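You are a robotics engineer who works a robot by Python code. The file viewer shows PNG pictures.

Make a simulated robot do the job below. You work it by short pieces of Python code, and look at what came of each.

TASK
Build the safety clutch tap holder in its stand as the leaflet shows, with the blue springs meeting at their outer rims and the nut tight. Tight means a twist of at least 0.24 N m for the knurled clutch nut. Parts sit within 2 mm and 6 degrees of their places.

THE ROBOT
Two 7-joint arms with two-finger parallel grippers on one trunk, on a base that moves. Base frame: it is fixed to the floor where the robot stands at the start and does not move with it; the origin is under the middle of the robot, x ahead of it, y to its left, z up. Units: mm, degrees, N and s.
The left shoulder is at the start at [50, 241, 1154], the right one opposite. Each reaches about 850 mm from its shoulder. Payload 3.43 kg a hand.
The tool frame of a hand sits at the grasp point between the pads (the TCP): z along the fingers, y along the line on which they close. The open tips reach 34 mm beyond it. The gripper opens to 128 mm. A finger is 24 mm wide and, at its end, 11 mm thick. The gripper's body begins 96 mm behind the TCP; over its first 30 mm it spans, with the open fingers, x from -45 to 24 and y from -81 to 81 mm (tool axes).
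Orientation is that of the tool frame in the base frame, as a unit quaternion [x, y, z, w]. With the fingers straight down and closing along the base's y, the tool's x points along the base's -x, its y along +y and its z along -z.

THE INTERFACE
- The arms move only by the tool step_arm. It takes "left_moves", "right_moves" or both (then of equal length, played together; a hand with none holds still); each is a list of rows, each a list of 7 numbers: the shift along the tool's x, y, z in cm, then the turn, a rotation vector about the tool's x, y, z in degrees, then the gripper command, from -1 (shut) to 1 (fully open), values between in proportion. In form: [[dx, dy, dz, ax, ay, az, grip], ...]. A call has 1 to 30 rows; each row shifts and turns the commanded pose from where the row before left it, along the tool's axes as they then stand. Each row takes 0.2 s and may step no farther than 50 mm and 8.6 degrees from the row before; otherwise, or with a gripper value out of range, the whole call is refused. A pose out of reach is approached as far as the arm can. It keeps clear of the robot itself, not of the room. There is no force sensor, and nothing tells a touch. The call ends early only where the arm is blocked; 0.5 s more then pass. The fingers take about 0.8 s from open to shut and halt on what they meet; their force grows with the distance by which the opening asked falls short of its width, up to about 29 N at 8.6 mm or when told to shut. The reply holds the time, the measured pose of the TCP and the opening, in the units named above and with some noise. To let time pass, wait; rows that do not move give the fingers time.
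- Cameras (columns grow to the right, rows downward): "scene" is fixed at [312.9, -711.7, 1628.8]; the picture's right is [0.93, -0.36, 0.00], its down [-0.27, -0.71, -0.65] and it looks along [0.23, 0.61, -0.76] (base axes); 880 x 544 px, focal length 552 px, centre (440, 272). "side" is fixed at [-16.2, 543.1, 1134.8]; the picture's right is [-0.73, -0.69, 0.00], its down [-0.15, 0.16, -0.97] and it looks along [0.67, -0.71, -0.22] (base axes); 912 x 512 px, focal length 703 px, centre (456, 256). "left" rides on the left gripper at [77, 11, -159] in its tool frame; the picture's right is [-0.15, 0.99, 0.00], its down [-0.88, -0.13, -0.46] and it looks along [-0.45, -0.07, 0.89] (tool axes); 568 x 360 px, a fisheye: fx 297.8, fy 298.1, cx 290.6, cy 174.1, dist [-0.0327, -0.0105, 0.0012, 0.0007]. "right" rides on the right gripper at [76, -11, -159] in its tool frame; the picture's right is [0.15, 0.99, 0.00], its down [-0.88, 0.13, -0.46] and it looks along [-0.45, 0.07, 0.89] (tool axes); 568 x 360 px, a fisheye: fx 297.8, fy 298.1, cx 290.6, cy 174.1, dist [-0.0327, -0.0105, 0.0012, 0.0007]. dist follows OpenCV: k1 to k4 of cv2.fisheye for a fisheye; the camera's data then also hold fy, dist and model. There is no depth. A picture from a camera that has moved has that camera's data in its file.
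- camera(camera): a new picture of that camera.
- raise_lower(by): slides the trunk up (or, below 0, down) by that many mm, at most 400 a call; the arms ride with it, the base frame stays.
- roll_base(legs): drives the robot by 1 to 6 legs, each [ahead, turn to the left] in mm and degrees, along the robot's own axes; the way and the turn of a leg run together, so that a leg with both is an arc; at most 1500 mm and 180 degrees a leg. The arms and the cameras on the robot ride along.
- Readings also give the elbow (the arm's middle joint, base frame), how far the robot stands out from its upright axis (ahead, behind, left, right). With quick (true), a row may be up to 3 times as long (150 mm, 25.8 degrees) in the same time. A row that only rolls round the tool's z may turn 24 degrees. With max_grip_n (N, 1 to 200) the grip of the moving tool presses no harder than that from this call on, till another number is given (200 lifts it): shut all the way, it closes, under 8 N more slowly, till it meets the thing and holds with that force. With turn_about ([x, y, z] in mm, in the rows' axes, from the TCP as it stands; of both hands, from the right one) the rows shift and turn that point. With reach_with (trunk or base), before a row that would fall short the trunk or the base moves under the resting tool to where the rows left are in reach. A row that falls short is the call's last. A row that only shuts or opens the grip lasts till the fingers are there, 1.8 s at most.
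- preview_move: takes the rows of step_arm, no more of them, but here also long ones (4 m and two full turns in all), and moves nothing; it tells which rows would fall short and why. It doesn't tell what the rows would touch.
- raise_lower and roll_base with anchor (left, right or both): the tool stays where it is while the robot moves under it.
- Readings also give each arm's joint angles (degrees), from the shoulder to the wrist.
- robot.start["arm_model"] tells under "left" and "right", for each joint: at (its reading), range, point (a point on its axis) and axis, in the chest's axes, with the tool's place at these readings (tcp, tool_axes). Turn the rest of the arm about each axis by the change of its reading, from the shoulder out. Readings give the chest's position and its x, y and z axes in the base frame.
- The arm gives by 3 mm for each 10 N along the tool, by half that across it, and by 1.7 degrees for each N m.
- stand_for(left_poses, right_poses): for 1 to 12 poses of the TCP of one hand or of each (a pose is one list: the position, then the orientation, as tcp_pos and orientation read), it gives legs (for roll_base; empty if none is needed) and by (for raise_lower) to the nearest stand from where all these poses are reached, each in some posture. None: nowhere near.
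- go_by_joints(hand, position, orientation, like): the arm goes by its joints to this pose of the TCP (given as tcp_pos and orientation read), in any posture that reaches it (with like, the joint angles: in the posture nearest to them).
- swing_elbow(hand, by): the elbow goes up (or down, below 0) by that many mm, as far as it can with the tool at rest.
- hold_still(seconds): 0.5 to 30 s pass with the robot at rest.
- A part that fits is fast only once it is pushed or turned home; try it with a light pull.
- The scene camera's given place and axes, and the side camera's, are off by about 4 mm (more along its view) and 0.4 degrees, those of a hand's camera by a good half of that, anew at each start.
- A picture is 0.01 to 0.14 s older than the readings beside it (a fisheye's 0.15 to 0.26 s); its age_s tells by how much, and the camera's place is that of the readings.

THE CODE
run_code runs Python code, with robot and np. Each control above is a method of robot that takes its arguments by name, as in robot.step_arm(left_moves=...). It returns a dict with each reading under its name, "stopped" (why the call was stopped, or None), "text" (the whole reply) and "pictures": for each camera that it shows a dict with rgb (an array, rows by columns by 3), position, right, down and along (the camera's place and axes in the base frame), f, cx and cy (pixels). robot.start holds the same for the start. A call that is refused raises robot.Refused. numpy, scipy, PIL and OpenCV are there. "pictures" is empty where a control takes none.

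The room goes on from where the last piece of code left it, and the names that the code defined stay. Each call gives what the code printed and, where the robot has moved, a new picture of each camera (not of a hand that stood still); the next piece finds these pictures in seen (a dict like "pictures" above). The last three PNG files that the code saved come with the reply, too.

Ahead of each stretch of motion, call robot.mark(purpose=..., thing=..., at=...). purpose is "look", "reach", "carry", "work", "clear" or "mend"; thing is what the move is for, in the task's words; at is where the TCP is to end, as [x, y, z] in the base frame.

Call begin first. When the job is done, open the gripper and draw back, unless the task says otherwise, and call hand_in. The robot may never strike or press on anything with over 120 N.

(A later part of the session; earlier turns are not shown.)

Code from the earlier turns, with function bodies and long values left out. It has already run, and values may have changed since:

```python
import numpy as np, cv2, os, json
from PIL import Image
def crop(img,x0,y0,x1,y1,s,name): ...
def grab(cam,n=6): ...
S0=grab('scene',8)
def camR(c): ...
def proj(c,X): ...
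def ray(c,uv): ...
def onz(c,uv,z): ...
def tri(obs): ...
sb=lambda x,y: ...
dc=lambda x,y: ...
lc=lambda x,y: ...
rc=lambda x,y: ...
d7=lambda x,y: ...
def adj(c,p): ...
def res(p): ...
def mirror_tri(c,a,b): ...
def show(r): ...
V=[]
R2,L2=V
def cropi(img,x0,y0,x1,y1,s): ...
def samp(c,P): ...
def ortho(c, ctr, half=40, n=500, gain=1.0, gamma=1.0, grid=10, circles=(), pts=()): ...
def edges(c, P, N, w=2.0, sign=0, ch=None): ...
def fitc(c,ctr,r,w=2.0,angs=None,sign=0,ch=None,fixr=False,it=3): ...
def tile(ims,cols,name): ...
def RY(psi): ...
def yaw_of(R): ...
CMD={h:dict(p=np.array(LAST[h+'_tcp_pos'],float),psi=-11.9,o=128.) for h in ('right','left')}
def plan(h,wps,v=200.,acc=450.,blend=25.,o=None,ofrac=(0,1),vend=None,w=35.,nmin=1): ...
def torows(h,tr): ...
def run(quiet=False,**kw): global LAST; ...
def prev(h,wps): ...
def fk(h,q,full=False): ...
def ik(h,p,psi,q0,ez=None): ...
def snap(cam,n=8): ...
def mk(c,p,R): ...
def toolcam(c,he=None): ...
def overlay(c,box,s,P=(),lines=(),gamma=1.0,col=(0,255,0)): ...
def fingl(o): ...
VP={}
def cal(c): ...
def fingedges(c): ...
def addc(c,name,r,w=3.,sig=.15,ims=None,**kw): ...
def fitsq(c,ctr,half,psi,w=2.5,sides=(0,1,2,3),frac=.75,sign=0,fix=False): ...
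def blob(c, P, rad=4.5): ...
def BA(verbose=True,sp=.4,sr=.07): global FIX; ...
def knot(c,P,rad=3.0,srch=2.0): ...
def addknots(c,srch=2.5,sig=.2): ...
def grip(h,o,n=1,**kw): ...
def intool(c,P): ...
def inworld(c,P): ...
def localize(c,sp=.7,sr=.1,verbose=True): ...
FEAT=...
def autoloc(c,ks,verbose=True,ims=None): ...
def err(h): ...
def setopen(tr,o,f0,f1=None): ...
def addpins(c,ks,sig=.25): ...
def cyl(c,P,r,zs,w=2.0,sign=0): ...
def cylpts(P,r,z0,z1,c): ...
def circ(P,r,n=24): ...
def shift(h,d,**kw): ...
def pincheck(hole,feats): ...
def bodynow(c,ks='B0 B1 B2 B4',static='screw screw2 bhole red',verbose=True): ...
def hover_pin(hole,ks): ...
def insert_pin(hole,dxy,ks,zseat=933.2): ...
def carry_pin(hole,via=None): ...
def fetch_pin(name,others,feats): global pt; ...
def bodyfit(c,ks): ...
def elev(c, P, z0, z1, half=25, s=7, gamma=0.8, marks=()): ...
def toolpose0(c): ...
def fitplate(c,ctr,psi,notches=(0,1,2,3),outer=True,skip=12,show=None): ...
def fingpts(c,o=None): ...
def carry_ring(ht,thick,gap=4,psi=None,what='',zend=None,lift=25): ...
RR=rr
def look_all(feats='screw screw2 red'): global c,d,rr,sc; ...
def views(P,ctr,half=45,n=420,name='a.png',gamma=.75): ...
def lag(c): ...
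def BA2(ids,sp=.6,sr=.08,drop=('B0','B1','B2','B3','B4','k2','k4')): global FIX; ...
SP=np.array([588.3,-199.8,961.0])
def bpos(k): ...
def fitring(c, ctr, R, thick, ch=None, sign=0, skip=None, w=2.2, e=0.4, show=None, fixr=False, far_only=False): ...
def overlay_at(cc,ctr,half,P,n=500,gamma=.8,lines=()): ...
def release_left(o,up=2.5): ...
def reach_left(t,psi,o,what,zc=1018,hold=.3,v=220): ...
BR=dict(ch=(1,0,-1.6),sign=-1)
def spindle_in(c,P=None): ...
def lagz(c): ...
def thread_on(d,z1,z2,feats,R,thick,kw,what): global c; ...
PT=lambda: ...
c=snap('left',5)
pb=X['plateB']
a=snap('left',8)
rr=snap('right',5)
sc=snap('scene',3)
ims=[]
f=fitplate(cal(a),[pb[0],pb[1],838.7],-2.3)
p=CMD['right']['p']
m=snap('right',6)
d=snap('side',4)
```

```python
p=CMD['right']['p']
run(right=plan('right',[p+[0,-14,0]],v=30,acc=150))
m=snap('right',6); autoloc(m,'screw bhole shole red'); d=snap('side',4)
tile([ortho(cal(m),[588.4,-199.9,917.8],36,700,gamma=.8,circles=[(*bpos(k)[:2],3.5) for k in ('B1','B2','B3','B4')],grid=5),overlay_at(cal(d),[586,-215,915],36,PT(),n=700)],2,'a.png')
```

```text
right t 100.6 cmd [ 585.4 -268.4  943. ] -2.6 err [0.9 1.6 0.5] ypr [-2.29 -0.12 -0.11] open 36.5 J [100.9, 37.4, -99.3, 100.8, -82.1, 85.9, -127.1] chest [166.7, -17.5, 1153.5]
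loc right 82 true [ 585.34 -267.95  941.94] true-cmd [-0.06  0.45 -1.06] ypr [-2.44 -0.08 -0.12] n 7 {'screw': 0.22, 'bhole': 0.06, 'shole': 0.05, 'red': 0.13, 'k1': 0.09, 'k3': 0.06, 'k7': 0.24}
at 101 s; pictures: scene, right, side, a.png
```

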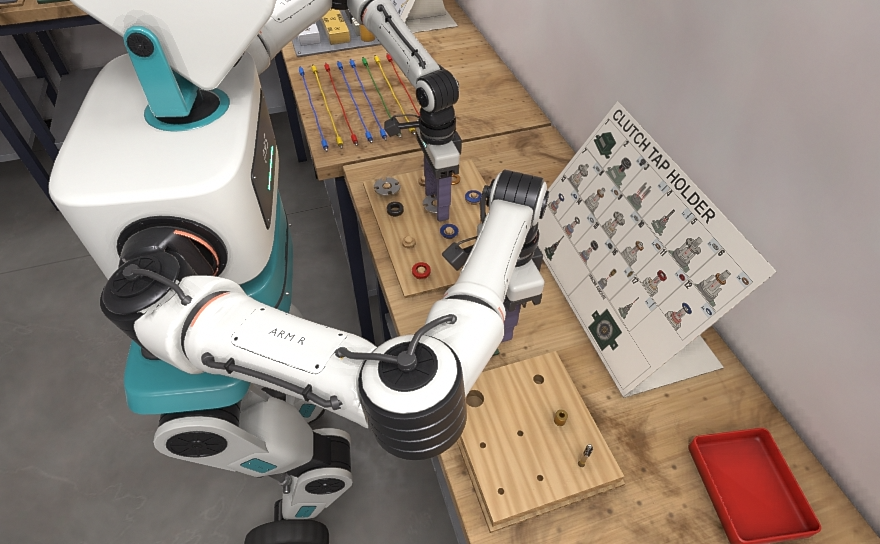

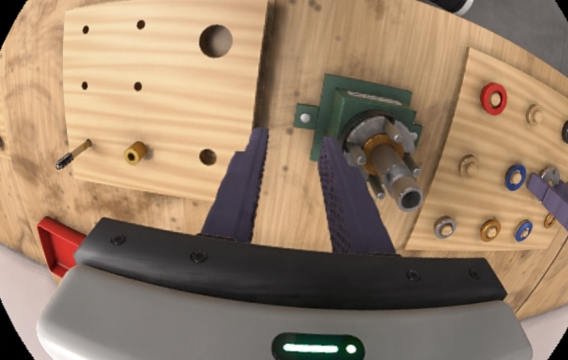

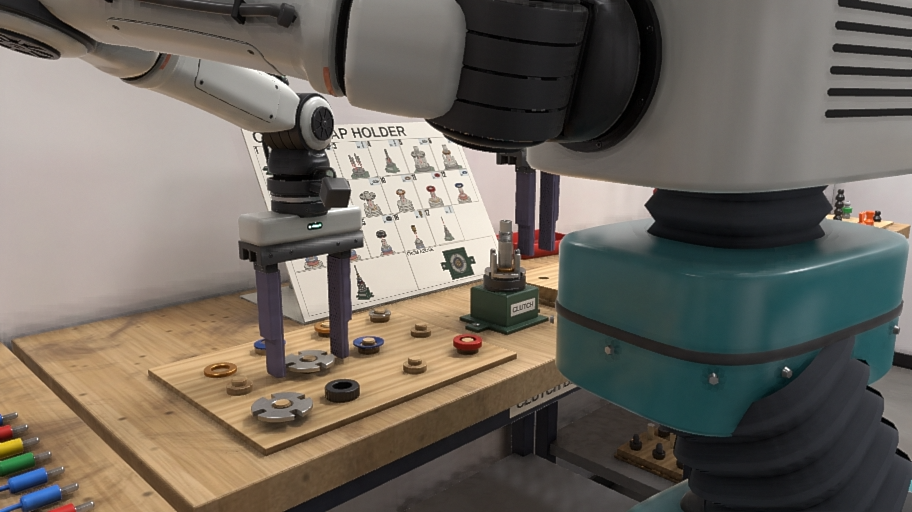

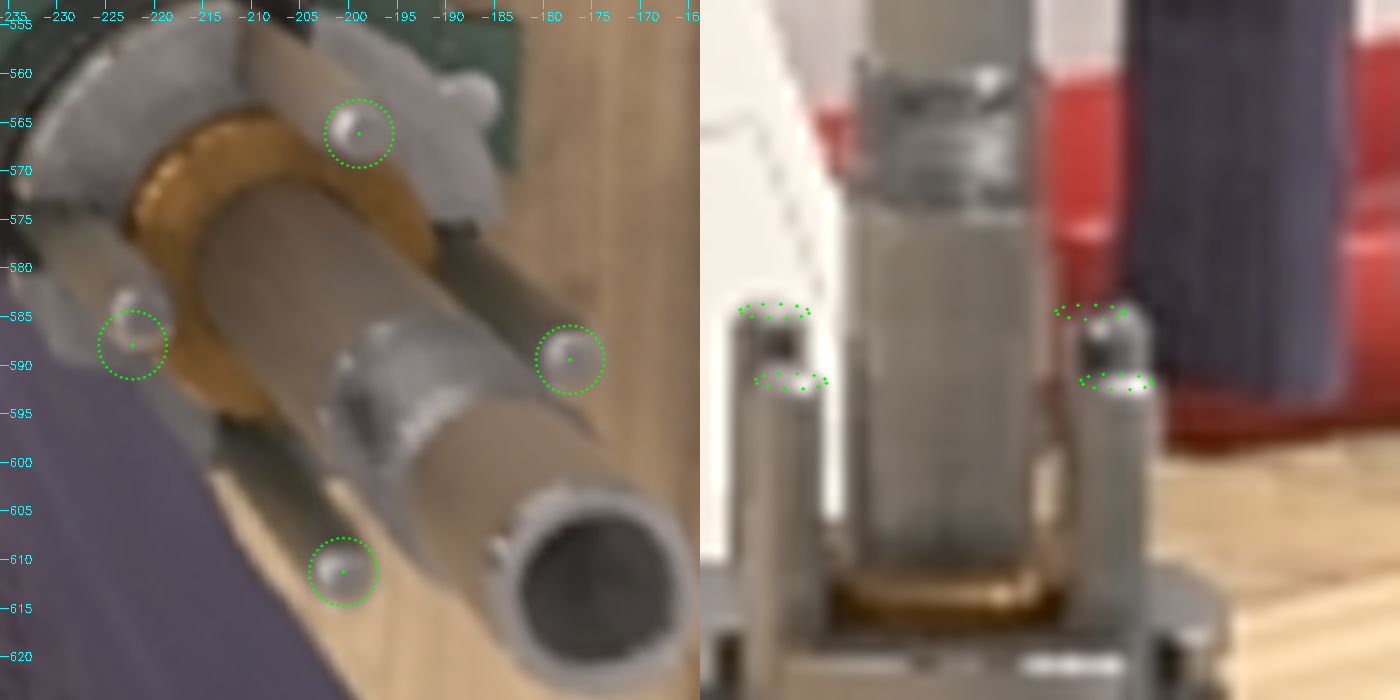

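```python
run(right=plan('right',[[561,-266,943],[561,-245.2,943],[566,-245.2,943]],v=50,blend=[10,3],acc=250))
m=snap('right',6); autoloc(m,'screw bhole shole red'); print(inworld(m,[-11.7,23.85,28]))
tile([ortho(cal(m),[583,-215,917.8],30,700,gamma=.8,circles=[(*bpos(k)[:2],3.5) for k in ('B1','B2','B3','B4')],grid=5),overlay_at(cal(snap('side',3)),[586,-215,915],36,PT(),n=700,lines=fingpts(m))],2,'a.png')
```

```text
right t 102.3 cmd [ 566.  -245.2  943. ] -2.6 err [-1.3 -2.2 -0.1] ypr [-2.29 -0.12 -0.23] open 36.5 J [101.0, 36.9, -98.7, 105.7, -82.2, 85.8, -121.6] chest [166.6, -17.6, 1153.5]
loc right 83 true [ 564.55 -246.45  942.22] true-cmd [-1.45 -1.25 -0.78] ypr [-2.37 -0.02 -0.15] n 8 {'screw': 0.09, 'bhole': 0.07, 'shole': 0.17, 'red': 0.08, 'k0': 0.04, 'k1': 0.11, 'k6': 0.05, 'k7': 0.19}
[ 577.24 -223.18  914.17]
at 102 s; pictures: scene, right, side, a.png
```

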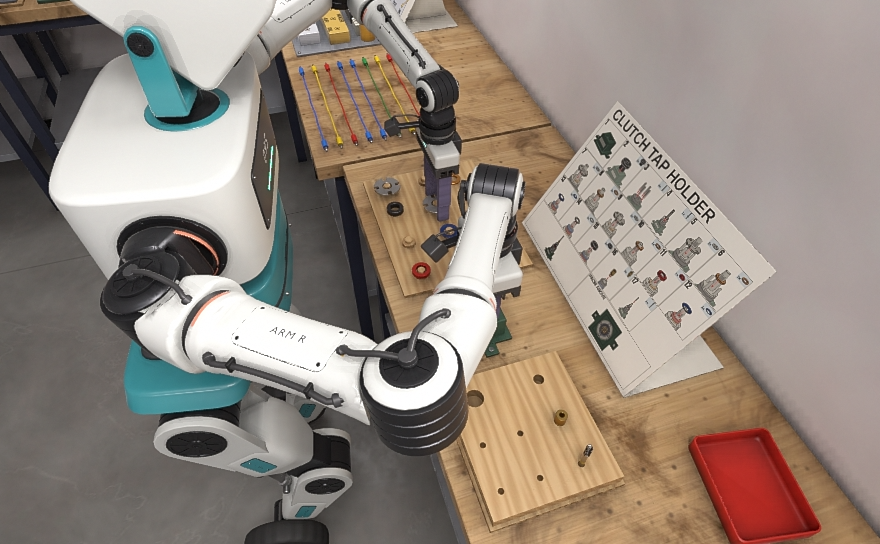

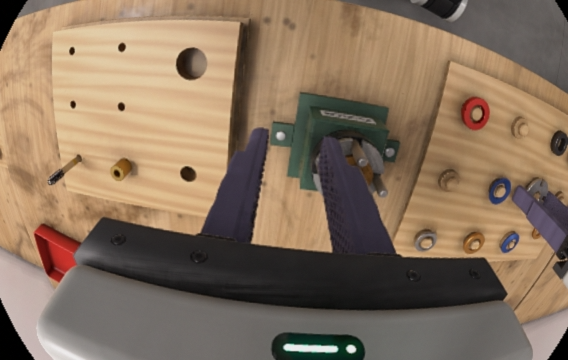

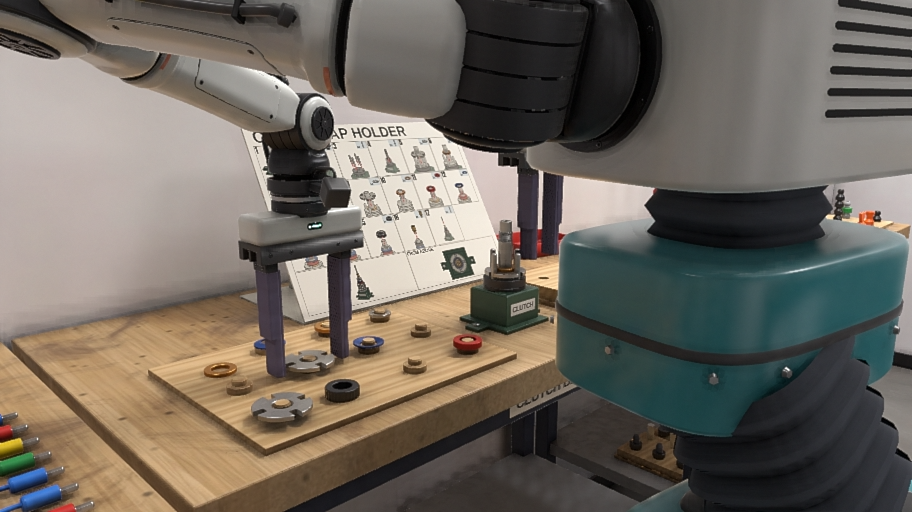

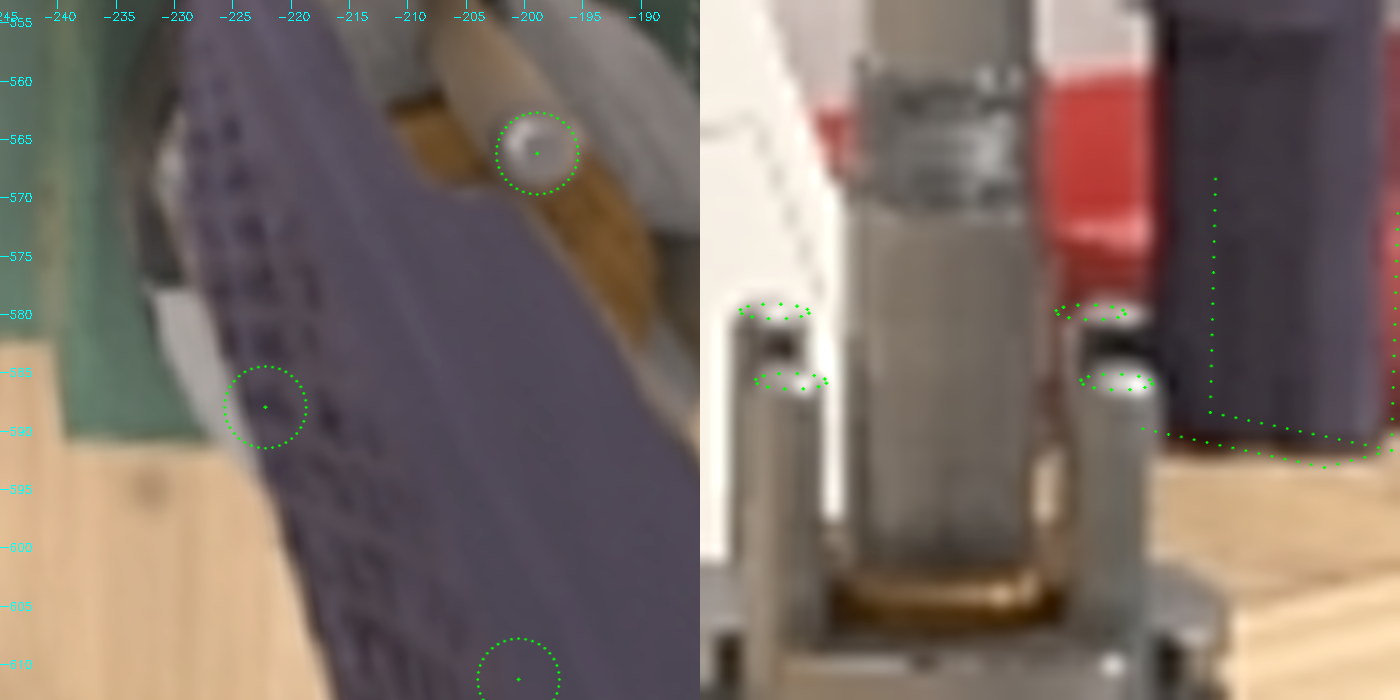

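```python
p=CMD['right']['p']
run(right=plan('right',[p+[2,1.3,0],p+[7.1,1.1,0]],v=12,blend=1))
m=snap('right',6); autoloc(m,'screw bhole shole red'); print(inworld(m,[-11.7,23.85,28])); d=snap('side',4)
tile([overlay_at(cal(d),[586,-215,915],30,PT(),n=700),overlay_at(cal(D_:=snap('scene',3)),[586,-215,915],30,PT(),n=700)],2,'a.png')
```

```text
right t 103.4 cmd [ 573.1 -244.1  943. ] -2.6 err [-0.9 -0.4  1. ] ypr [-2.29 -0.   -0.11] open 36.5 J [100.7, 35.8, -98.6, 103.9, -82.2, 85.9, -122.4] chest [166.6, -17.5, 1153.5]
loc right 84 true [ 571.47 -245.45  942.06] true-cmd [-1.63 -1.35 -0.94] ypr [-2.41  0.02 -0.14] n 8 {'screw': 0.1, 'bhole': 0.07, 'shole': 0.13, 'red': 0.1, 'k0': 0.04, 'k1': 0.11, 'k6': 0.08, 'k7': 0.05}
[ 584.15 -222.18  914.  ]
at 103 s; pictures: scene, right, side, a.png
```

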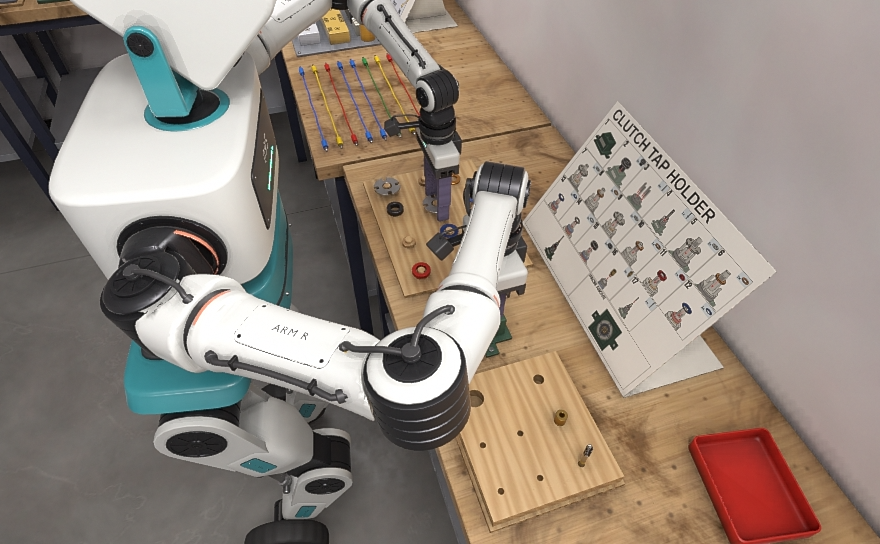

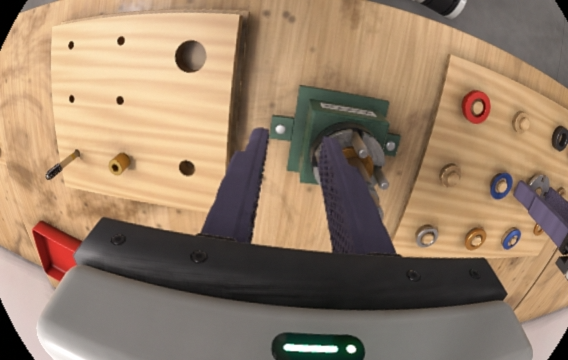

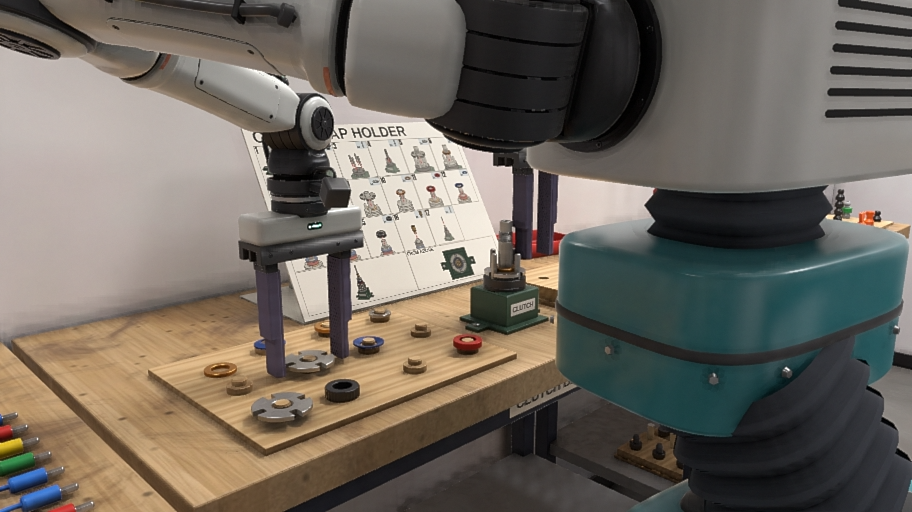

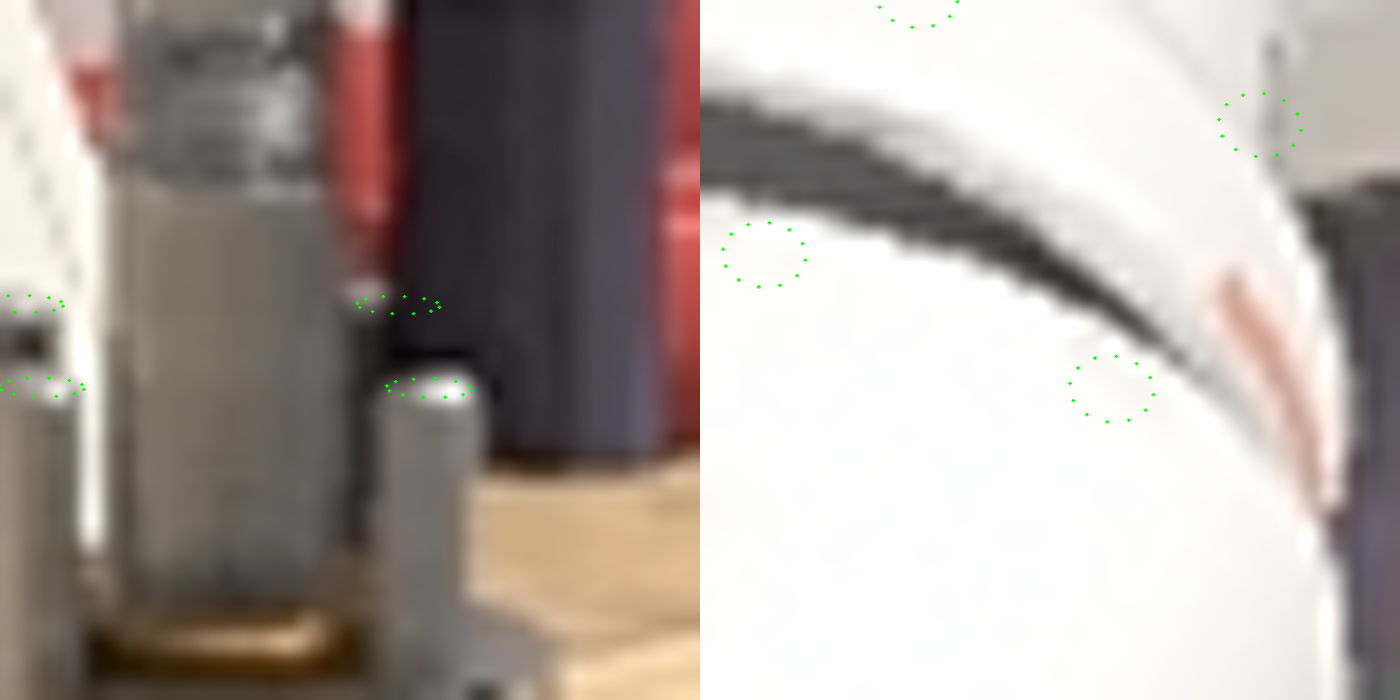

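```python
robot.mark(purpose='clear',thing='drive pin',at=[625,-422,1030])
p=CMD['right']['p']
run(right=plan('right',[p+[-9,0,0],p+[-6,-42,12]],v=60,blend=5,acc=200))
m=snap('right',6); autoloc(m,'screw bhole shole red'); d=snap('side',4)
tile([ortho(cal(m),[588.4,-199.9,917.8],36,700,gamma=.8,circles=[(*bpos(k)[:2],3.5) for k in ('B1','B2','B3','B4')],grid=5),overlay_at(cal(d),[586,-215,915],36,PT(),n=700)],2,'a.png')
```

```text
right t 105.1 cmd [ 567.1 -286.1  955. ] -2.6 err [-1.  -1.1  0.3] ypr [-2.29 -0.12 -0.11] open 36.5 J [102.9, 42.5, -99.2, 105.3, -81.1, 87.2, -127.7] chest [166.6, -17.5, 1153.5]
loc right 85 true [ 566.33 -287.51  954.5 ] true-cmd [-0.77 -1.41 -0.5 ] ypr [-2.4  -0.05 -0.08] n 8 {'screw': 0.2, 'bhole': 0.05, 'shole': 0.49, 'red': 0.07, 'k0': 0.16, 'k1': 0.02, 'k3': 0.06, 'k7': 0.24}
at 105 s; pictures: scene, right, side, a.png
```

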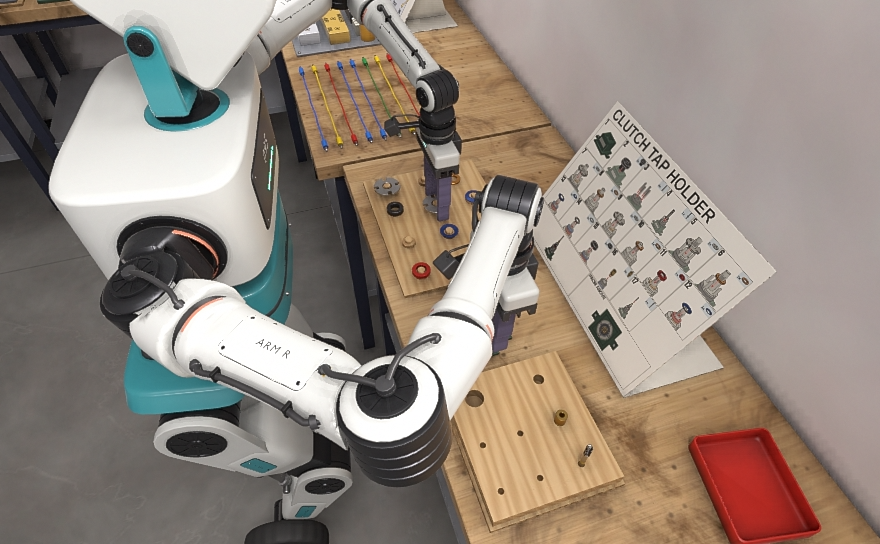

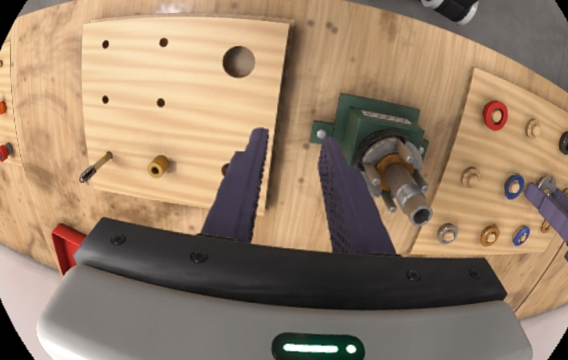

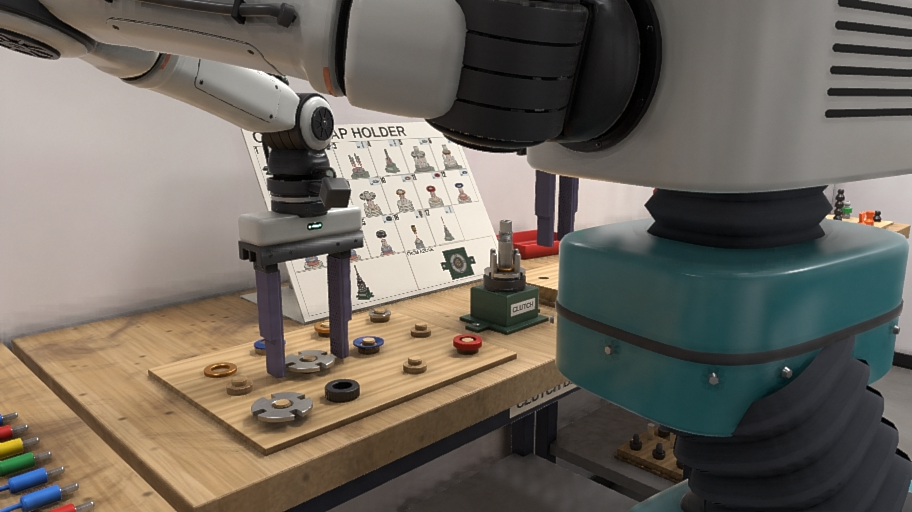

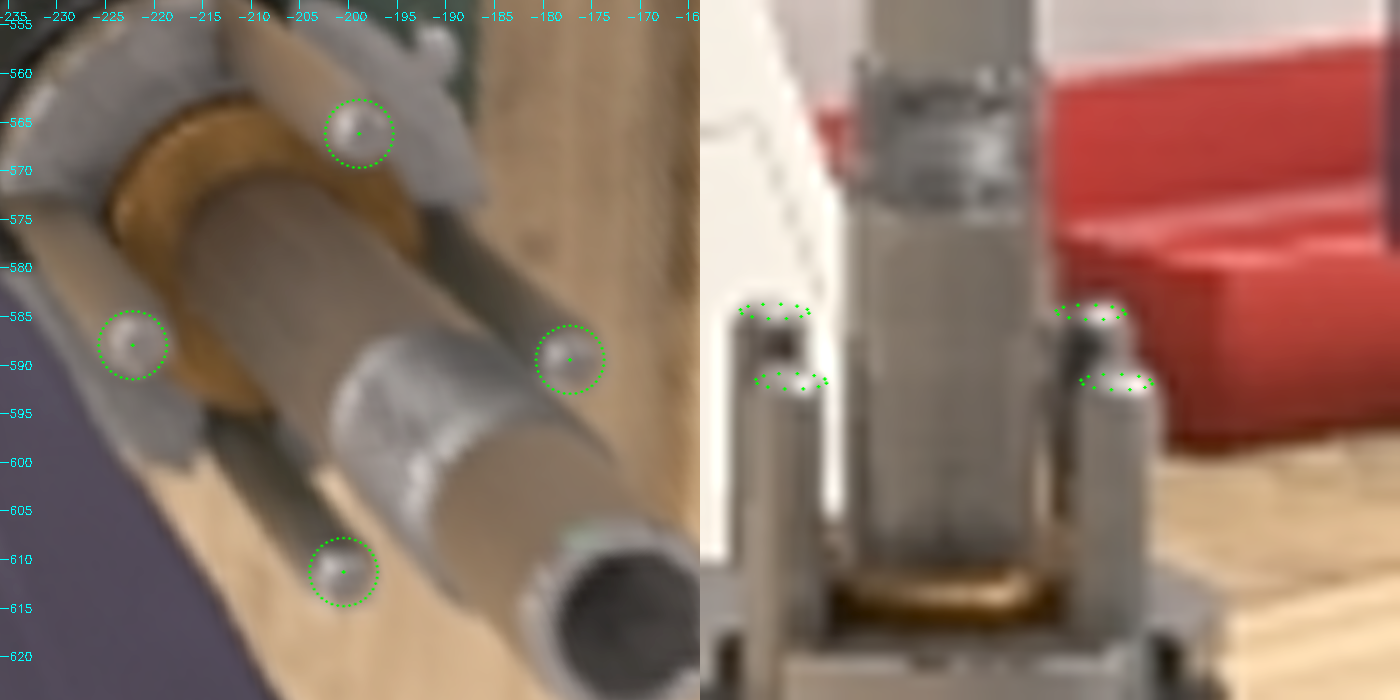

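```python
robot.mark(purpose='reach',thing='steel clutch plate',at=[621,110,868])
tr=plan('right',[[625.5,-422,1030]],v=180); p=CMD['left']['p']
run(right=tr,left=[(p+[0,.6,0],CMD['left']['psi'],0)]*len(tr))
RR=snap('right',6); autoloc(RR,'screw shole ph2 ph4')
b=snap('left',6); b['load']=True; autoloc(b,'red plateC plateA'); f=fitplate(cal(b),inworld(b,[0,0,28.8]),-2.3); ht=intool(b,f[0]); print(f,'in tool',ht)
carry_ring(ht,5,what='steel clutch plate',zend=930)
LF='screw screw2 red plateC brC bhole shole'
look_all(LF); P0=inworld(c,ht); print('left',P0,fitplate(cal(c),P0,-2.3,notches=(0,2))); print('right',fitplate(cal(rr),P0,-2.3,notches=(0,2)))
print('spindle',fitc(cal(c),SP,6.1,2.0,sign=1,fixr=True,angs=np.arange(-110,110,5))[:3],cyl(cal(d),SP,8.2,[950,953,956]))
views(circ(P0,29,48)+circ(P0,10.4)+circ(SP,6.1),P0,n=420)
```

```text
right t 106.9 cmd [ 625.5 -422.  1030. ] -2.6 err [-0.6  0.9  0.8] ypr [-2.29 -0.   -0.11] open 36.5 J [107.0, 45.1, -95.9, 78.5, -79.6, 98.4, -156.0] chest [166.6, -17.6, 1153.5]
left t 106.9 cmd [620.68 109.9  867.8 ] -2.4 err [ 0.12 -0.8  -1.3 ] ypr [-2.18 -0.12 -0.11] open 56.1 J [105.8, 47.6, -119.1, 112.9, 93.4, -69.9, 71.7] chest [166.6, -17.6, 1153.5]
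loc right 86 true [ 625.46 -420.21 1030.01] true-cmd [-0.04  1.79  0.01] ypr [-2.39 -0.02 -0.04] n 8 {'screw': 0.15, 'shole': 0.17, 'ph2': 0.16, 'ph4': 0.06, 'k1': 0.17, 'k3': 0.09, 'k5': 0.02, 'k7': 0.16}
loc left 87 true [619.94 110.07 867.36] true-cmd [-0.73  0.17 -0.44] ypr [-2.26 -0.08 -0.06] n 5 {'red': 0.2, 'plateC': 0.42, 'plateA': 0.32, 'k5': 0.17, 'k6': 0.2}
(array([620.97, 110.03, 838.56]), np.float64(-2.1429209424081987), array([28.82,  4.24, 18.51])) in tool [-0.99  0.03 28.8 ]
left t 110.1 cmd [ 587.31 -199.79  998.8 ] -2.4 err [-0.01 -1.71 -0.1 ] ypr [-2.18 -0.12 -0.11] open 56.1 J [110.5, -6.3, -102.6, 69.1, 114.4, -83.9, 81.7] chest [167.2, -17.0, 1153.7]
loc left 88 true [ 587.06 -200.95  998.02] true-cmd [-0.25 -1.16 -0.78] ypr [-2.2  -0.11 -0.21] n 12 {'screw': 0.06, 'screw2': 0.09, 'red': 0.24, 'plateC': 0.4, 'brC': 0.43, 'bhole': 0.05, 'shole': 0.06, 'k0': 0.03, 'k1': 0.07, 'k6': 0.13, 'k7': 0.11, 'k8': 0.07}
left [ 588.1  -201.06  969.22] (array([ 588.07, -201.16,  969.22]), np.float64(-2.3841704858846886), array([28.73,  4.33, 18.25]))
right (array([ 587.77, -198.91,  969.22]), np.float64(-2.448233809752682), array([28.81,  4.52, 18.1 ]))
spindle (array([ 588.81, -199.38,  961.  ]), 6.1, np.float64(0.07250953319071234)) (array([0.78, 0.63, 0.  ]), array([0.1 , 0.12, 0.17]), array([16.6 , 16.45, 16.45]))
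at 110 s; pictures: scene, right, left, side, a.png
```

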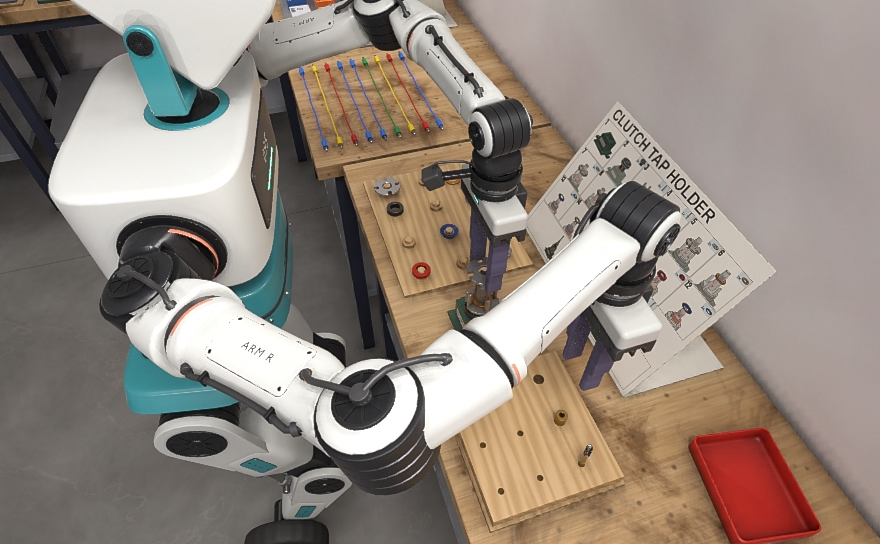

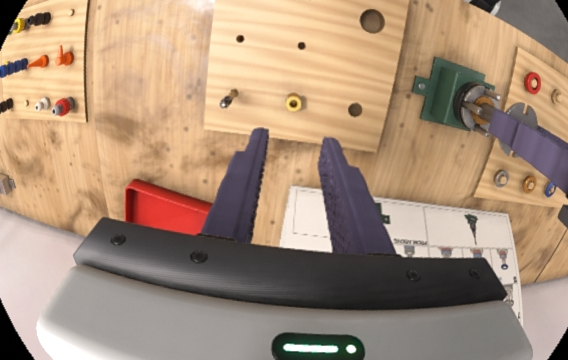

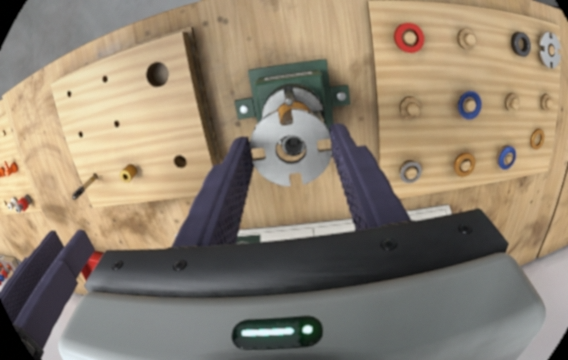

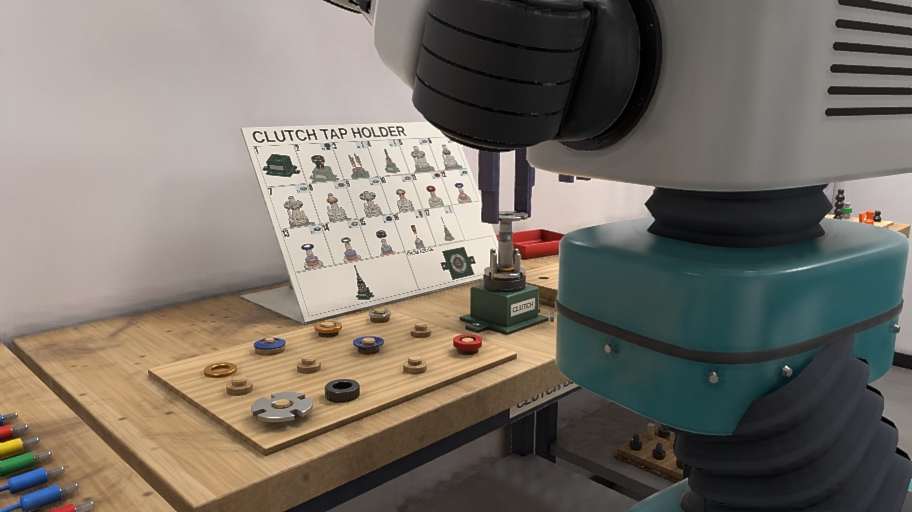

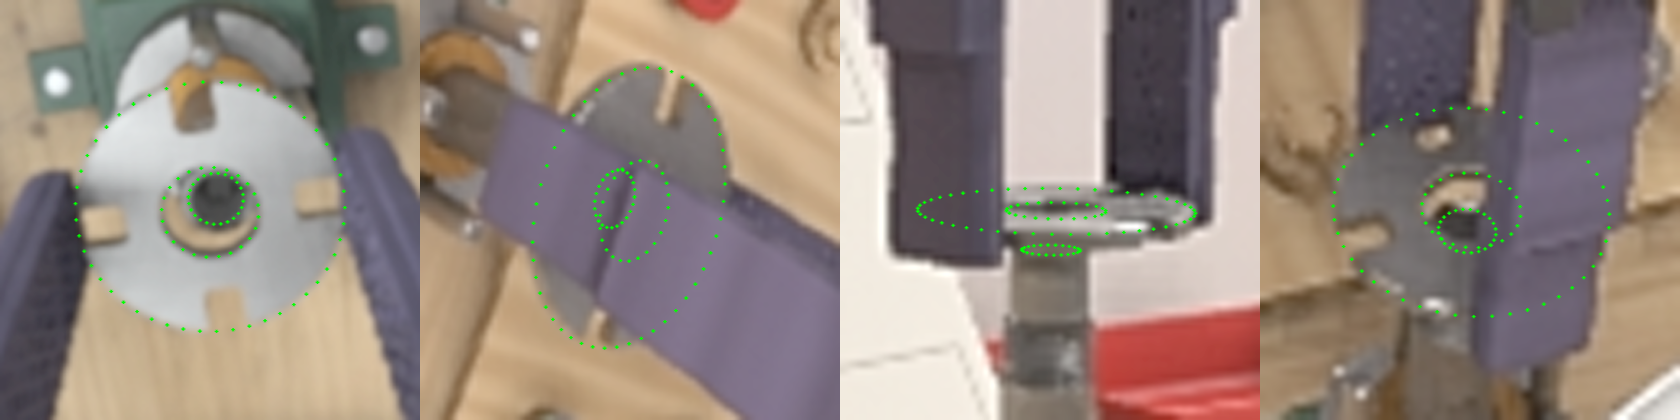

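```python
def lower_plate(dxy,zseat):
    global c
    robot.mark(purpose='work',thing='steel clutch plate',at=[588,-200,round(zseat)])
    p=CMD['left']['p']+[dxy[0],dxy[1],0]
    run(left=plan('left',[[p[0],p[1],p[2]-2.5],[p[0],p[1],972]],v=38,blend=2.5))
    c=snap('left',5); c['load']=True; autoloc(c,LF); P0=inworld(c,ht); f=fitplate(cal(c),P0,-2.3,notches=(1,2,3)); print(P0,f[:2],lagz(c))
    if lagz(c)>4 or np.linalg.norm(f[0]-P0)>.8: return 'catch on thread'
    e=np.clip(bpos('B0')[:2]+[0,.1]-f[0][:2],-1,1)*.6; p[:2]+=e
    run(left=plan('left',[[p[0],p[1],954.5]],v=40))
    c=snap('left',5); c['load']=True; autoloc(c,LF); P0=inworld(c,ht); f=fitplate(cal(c),P0,-2.3,notches=(1,2,3)); print(P0,f[:2],lagz(c))
    e=bpos('B0')[:2]+[0,.1]-f[0][:2]; print('to centre',e)
    if np.abs(e).max()>2: return 'off centre'
    p[:2]+=e*.7
    run(left=plan('left',[[p[0],p[1],953.3],[p[0],p[1],max(944,zseat+2)]],v=25,blend=1))
    c=snap('left',5); c['load']=True; autoloc(c,LF); P0=inworld(c,ht); f=fitplate(cal(c),P0,-2.3,notches=()); print(P0,f[0],lagz(c))
    if lagz(c)>4 or np.linalg.norm(f[0]-P0)>.9: return 'catch on pins'
    run(left=plan('left',[[p[0],p[1],zseat-2.5]],v=35,vend=(20,5)))
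    return 'down'
print(lower_plate([.4,1.0],930.3))
look_all(LF); P0=inworld(c,ht); print(P0,lagz(c))
views(circ(P0,29,48)+circ(SP,6.1)+PT(),P0+[0,0,15],n=700)
```

```text
left t 112.2 cmd [ 587.71 -198.79  972.  ] -2.4 err [-1.71 -1.91 -0.3 ] ypr [-2.06 -0.   -0.23] open 56.1 J [108.0, -6.2, -104.0, 70.8, 112.2, -81.4, 83.0] chest [167.3, -17.0, 1153.6]
loc left 90 true [ 586.7  -199.48  969.8 ] true-cmd [-1.01 -0.69 -2.2 ] ypr [-2.13 -0.17 -0.17] n 12 {'screw': 0.07, 'screw2': 0.12, 'red': 0.15, 'plateC': 0.21, 'brC': 0.23, 'bhole': 0.02, 'shole': 0.12, 'k0': 0.13, 'k1': 0.04, 'k6': 0.12, 'k7': 0.12, 'k8': 0.1}
[ 587.77 -199.57  941.  ] (array([ 587.83, -199.57,  941.  ]), np.float64(-1.9086268092235135)) -1.2523408102121607
left t 113.2 cmd [ 588.09 -198.94  954.5 ] -2.4 err [-0.49 -0.76  0.2 ] ypr [-2.18 -0.12 -0.11] open 56.1 J [107.4, -6.4, -106.0, 71.3, 112.4, -79.2, 82.8] chest [168.2, -17.2, 1152.5]
loc left 91 true [ 586.52 -199.39  956.54] true-cmd [-1.57 -0.45  2.04] ypr [-2.18 -0.11 -0.15] n 12 {'screw': 0.16, 'screw2': 0.18, 'red': 0.03, 'plateC': 0.16, 'brC': 0.48, 'bhole': 0.07, 'shole': 0.01, 'k0': 0.04, 'k1': 0.1, 'k6': 0.01, 'k7': 0.13, 'k8': 0.02}
[ 587.56 -199.47  927.74] (array([ 587.68, -199.45,  927.74]), np.float64(-1.9151341523870864)) 1.1209062129855738
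to centre [ 0.78 -0.37]
left t 114.2 cmd [ 588.64 -199.2   944.  ] -2.4 err [-1.44 -1.    0.5 ] ypr [-2.18 -0.12 -0.11] open 56.1 J [106.2, -6.6, -106.6, 71.1, 111.6, -78.3, 82.9] chest [168.1, -17.1, 1152.5]
loc left 92 true [ 587.95 -199.74  945.65] true-cmd [-0.69 -0.53  1.65] ypr [-2.2  -0.09 -0.19] n 12 {'screw': 0.04, 'screw2': 0.16, 'red': 0.11, 'plateC': 0.34, 'brC': 0.4, 'bhole': 0.05, 'shole': 0.08, 'k0': 0.05, 'k1': 0.06, 'k6': 0.1, 'k7': 0.12, 'k8': 0.09}
[ 588.98 -199.84  916.85] [ 588.81 -199.74  916.85] 1.0757793637932878
left t 115.1 cmd [ 588.64 -199.2   927.8 ] -2.4 err [0.16 0.5  1.8 ] ypr [-2.06 -0.12 -0.34] open 56.1 J [104.8, -6.6, -107.3, 71.3, 110.4, -77.2, 83.2] chest [167.8, -17.0, 1152.6]
down
loc left 93 true [ 588.3  -199.33  931.43] true-cmd [-0.34 -0.13  3.63] ypr [-2.14 -0.06 -0.21] n 12 {'screw': 0.17, 'screw2': 0.09, 'red': 0.1, 'plateC': 0.32, 'brC': 0.5, 'bhole': 0.02, 'shole': 0.05, 'k0': 0.09, 'k1': 0.09, 'k6': 0.05, 'k7': 0.09, 'k8': 0.13}
[ 589.31 -199.44  902.63] 2.7151694862307068
at 115 s; pictures: scene, left, side, a.png
```

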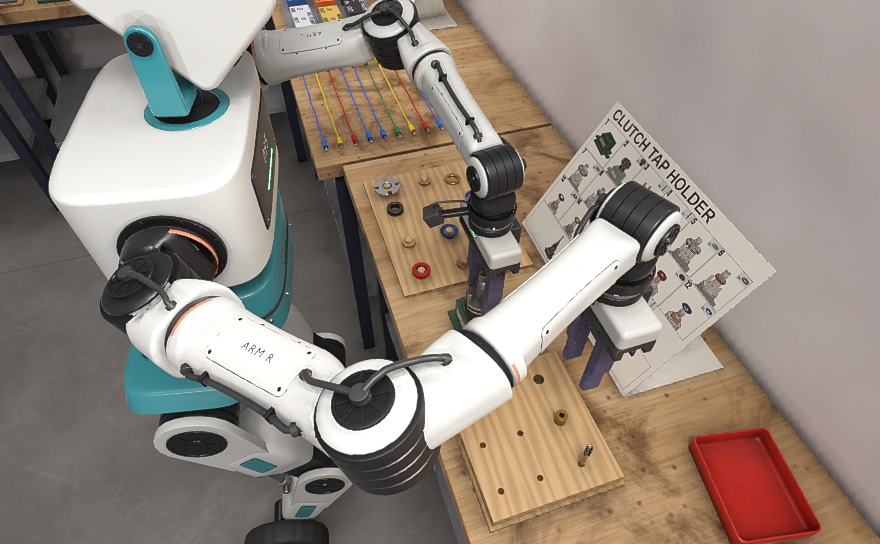

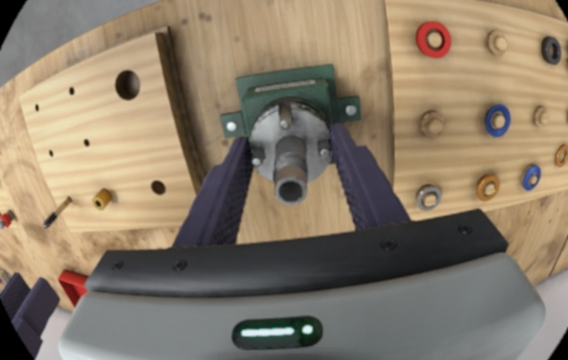

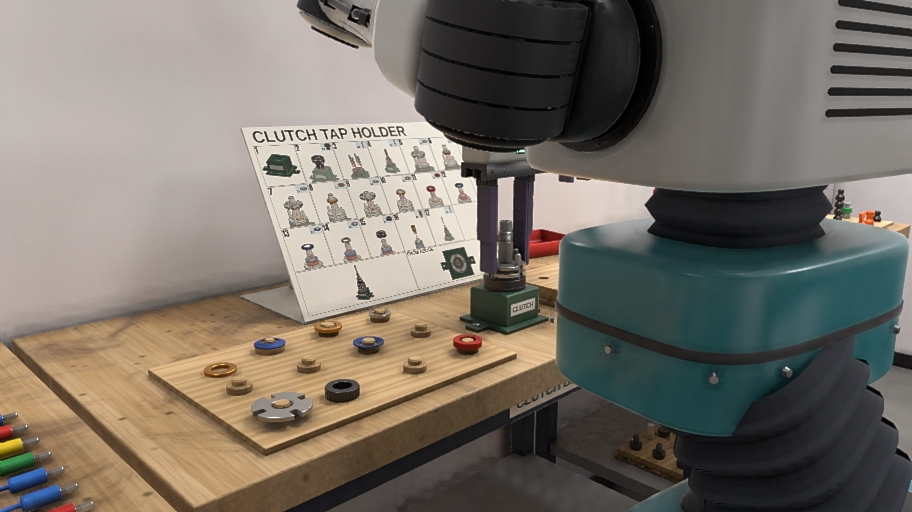

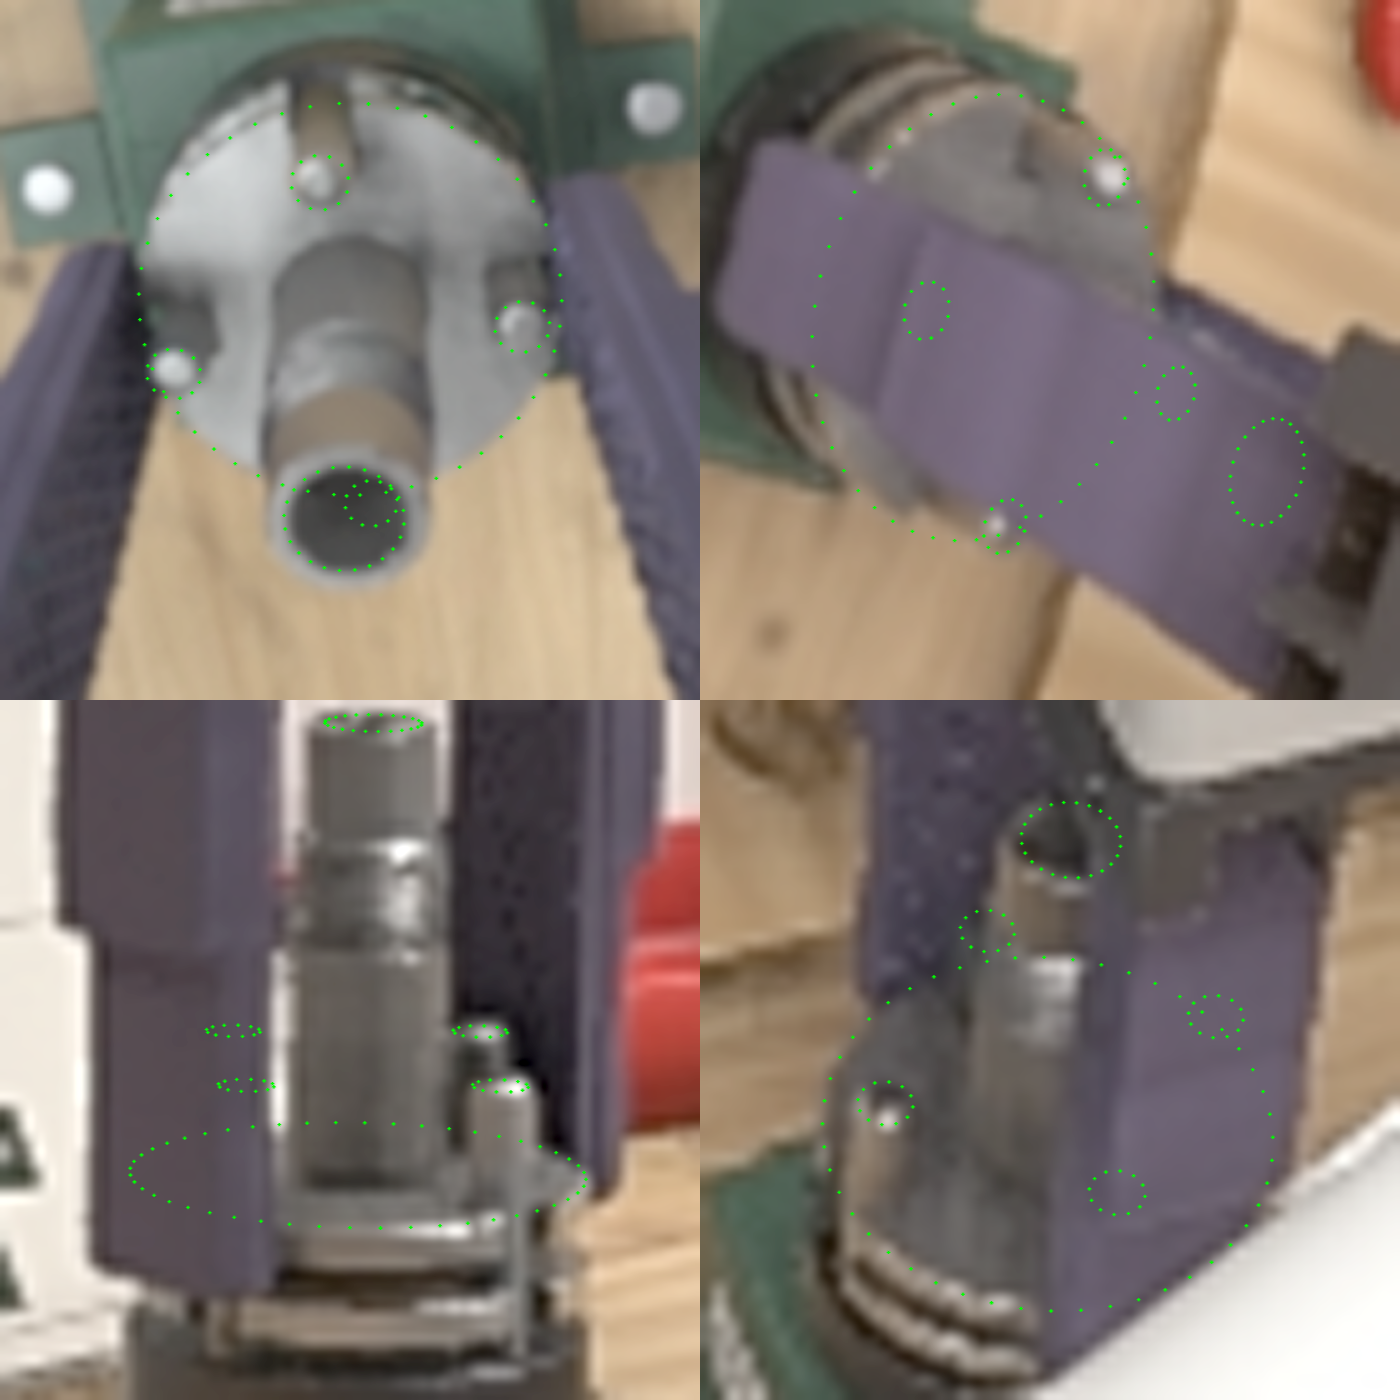

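```python
def ringpos(P,R,th,kw,vs):
    fs=[fitring(cal(v),P,R,th,**kw) for v in vs]; print([(f[0][:2].round(1).tolist(),f[1]) for f in fs]); return np.median([f[0] for f in fs],0)
q=ringpos([702,21.3,837.9],17.7,4.3,BR,(L2,V[88],V[91],V[17],V[35],S0))
robot.mark(purpose='clear',thing='steel clutch plate',at=[588,-200,1015])
release_left(67)
reach_left([q[0],q[1],868.3],-2.4,50,'bronze friction disc')
a=snap('left',8); d=snap('side',4); rr=snap('right',5); VP[rr['id']]=VP[RR['id']]; autoloc(rr,'screw shole ph2 ph4',False)
tile([elev(cal(d),SP,860,975,s=6,half=45),elev(cal(rr),SP,860,975,s=6,half=45)],2,'b.png')
```

```text
[([702.0, 21.3], 17.7), ([701.9, 21.3], 17.73), ([701.7, 21.3], 17.7), ([702.1, 21.9], 17.82), ([702.1, 21.5], 17.76), ([702.0, 21.4], 17.7)]
left t 118.9 cmd [702.03  21.35 868.3 ] -2.4 err [-1.83 -0.15 -0.5 ] ypr [-2.18 -0.23 -0.11] open 49.9 J [99.8, 27.9, -113.9, 85.7, 100.5, -71.4, 64.0] chest [166.8, -17.7, 1153.6]
at 119 s; pictures: scene, left, side, b.png
```

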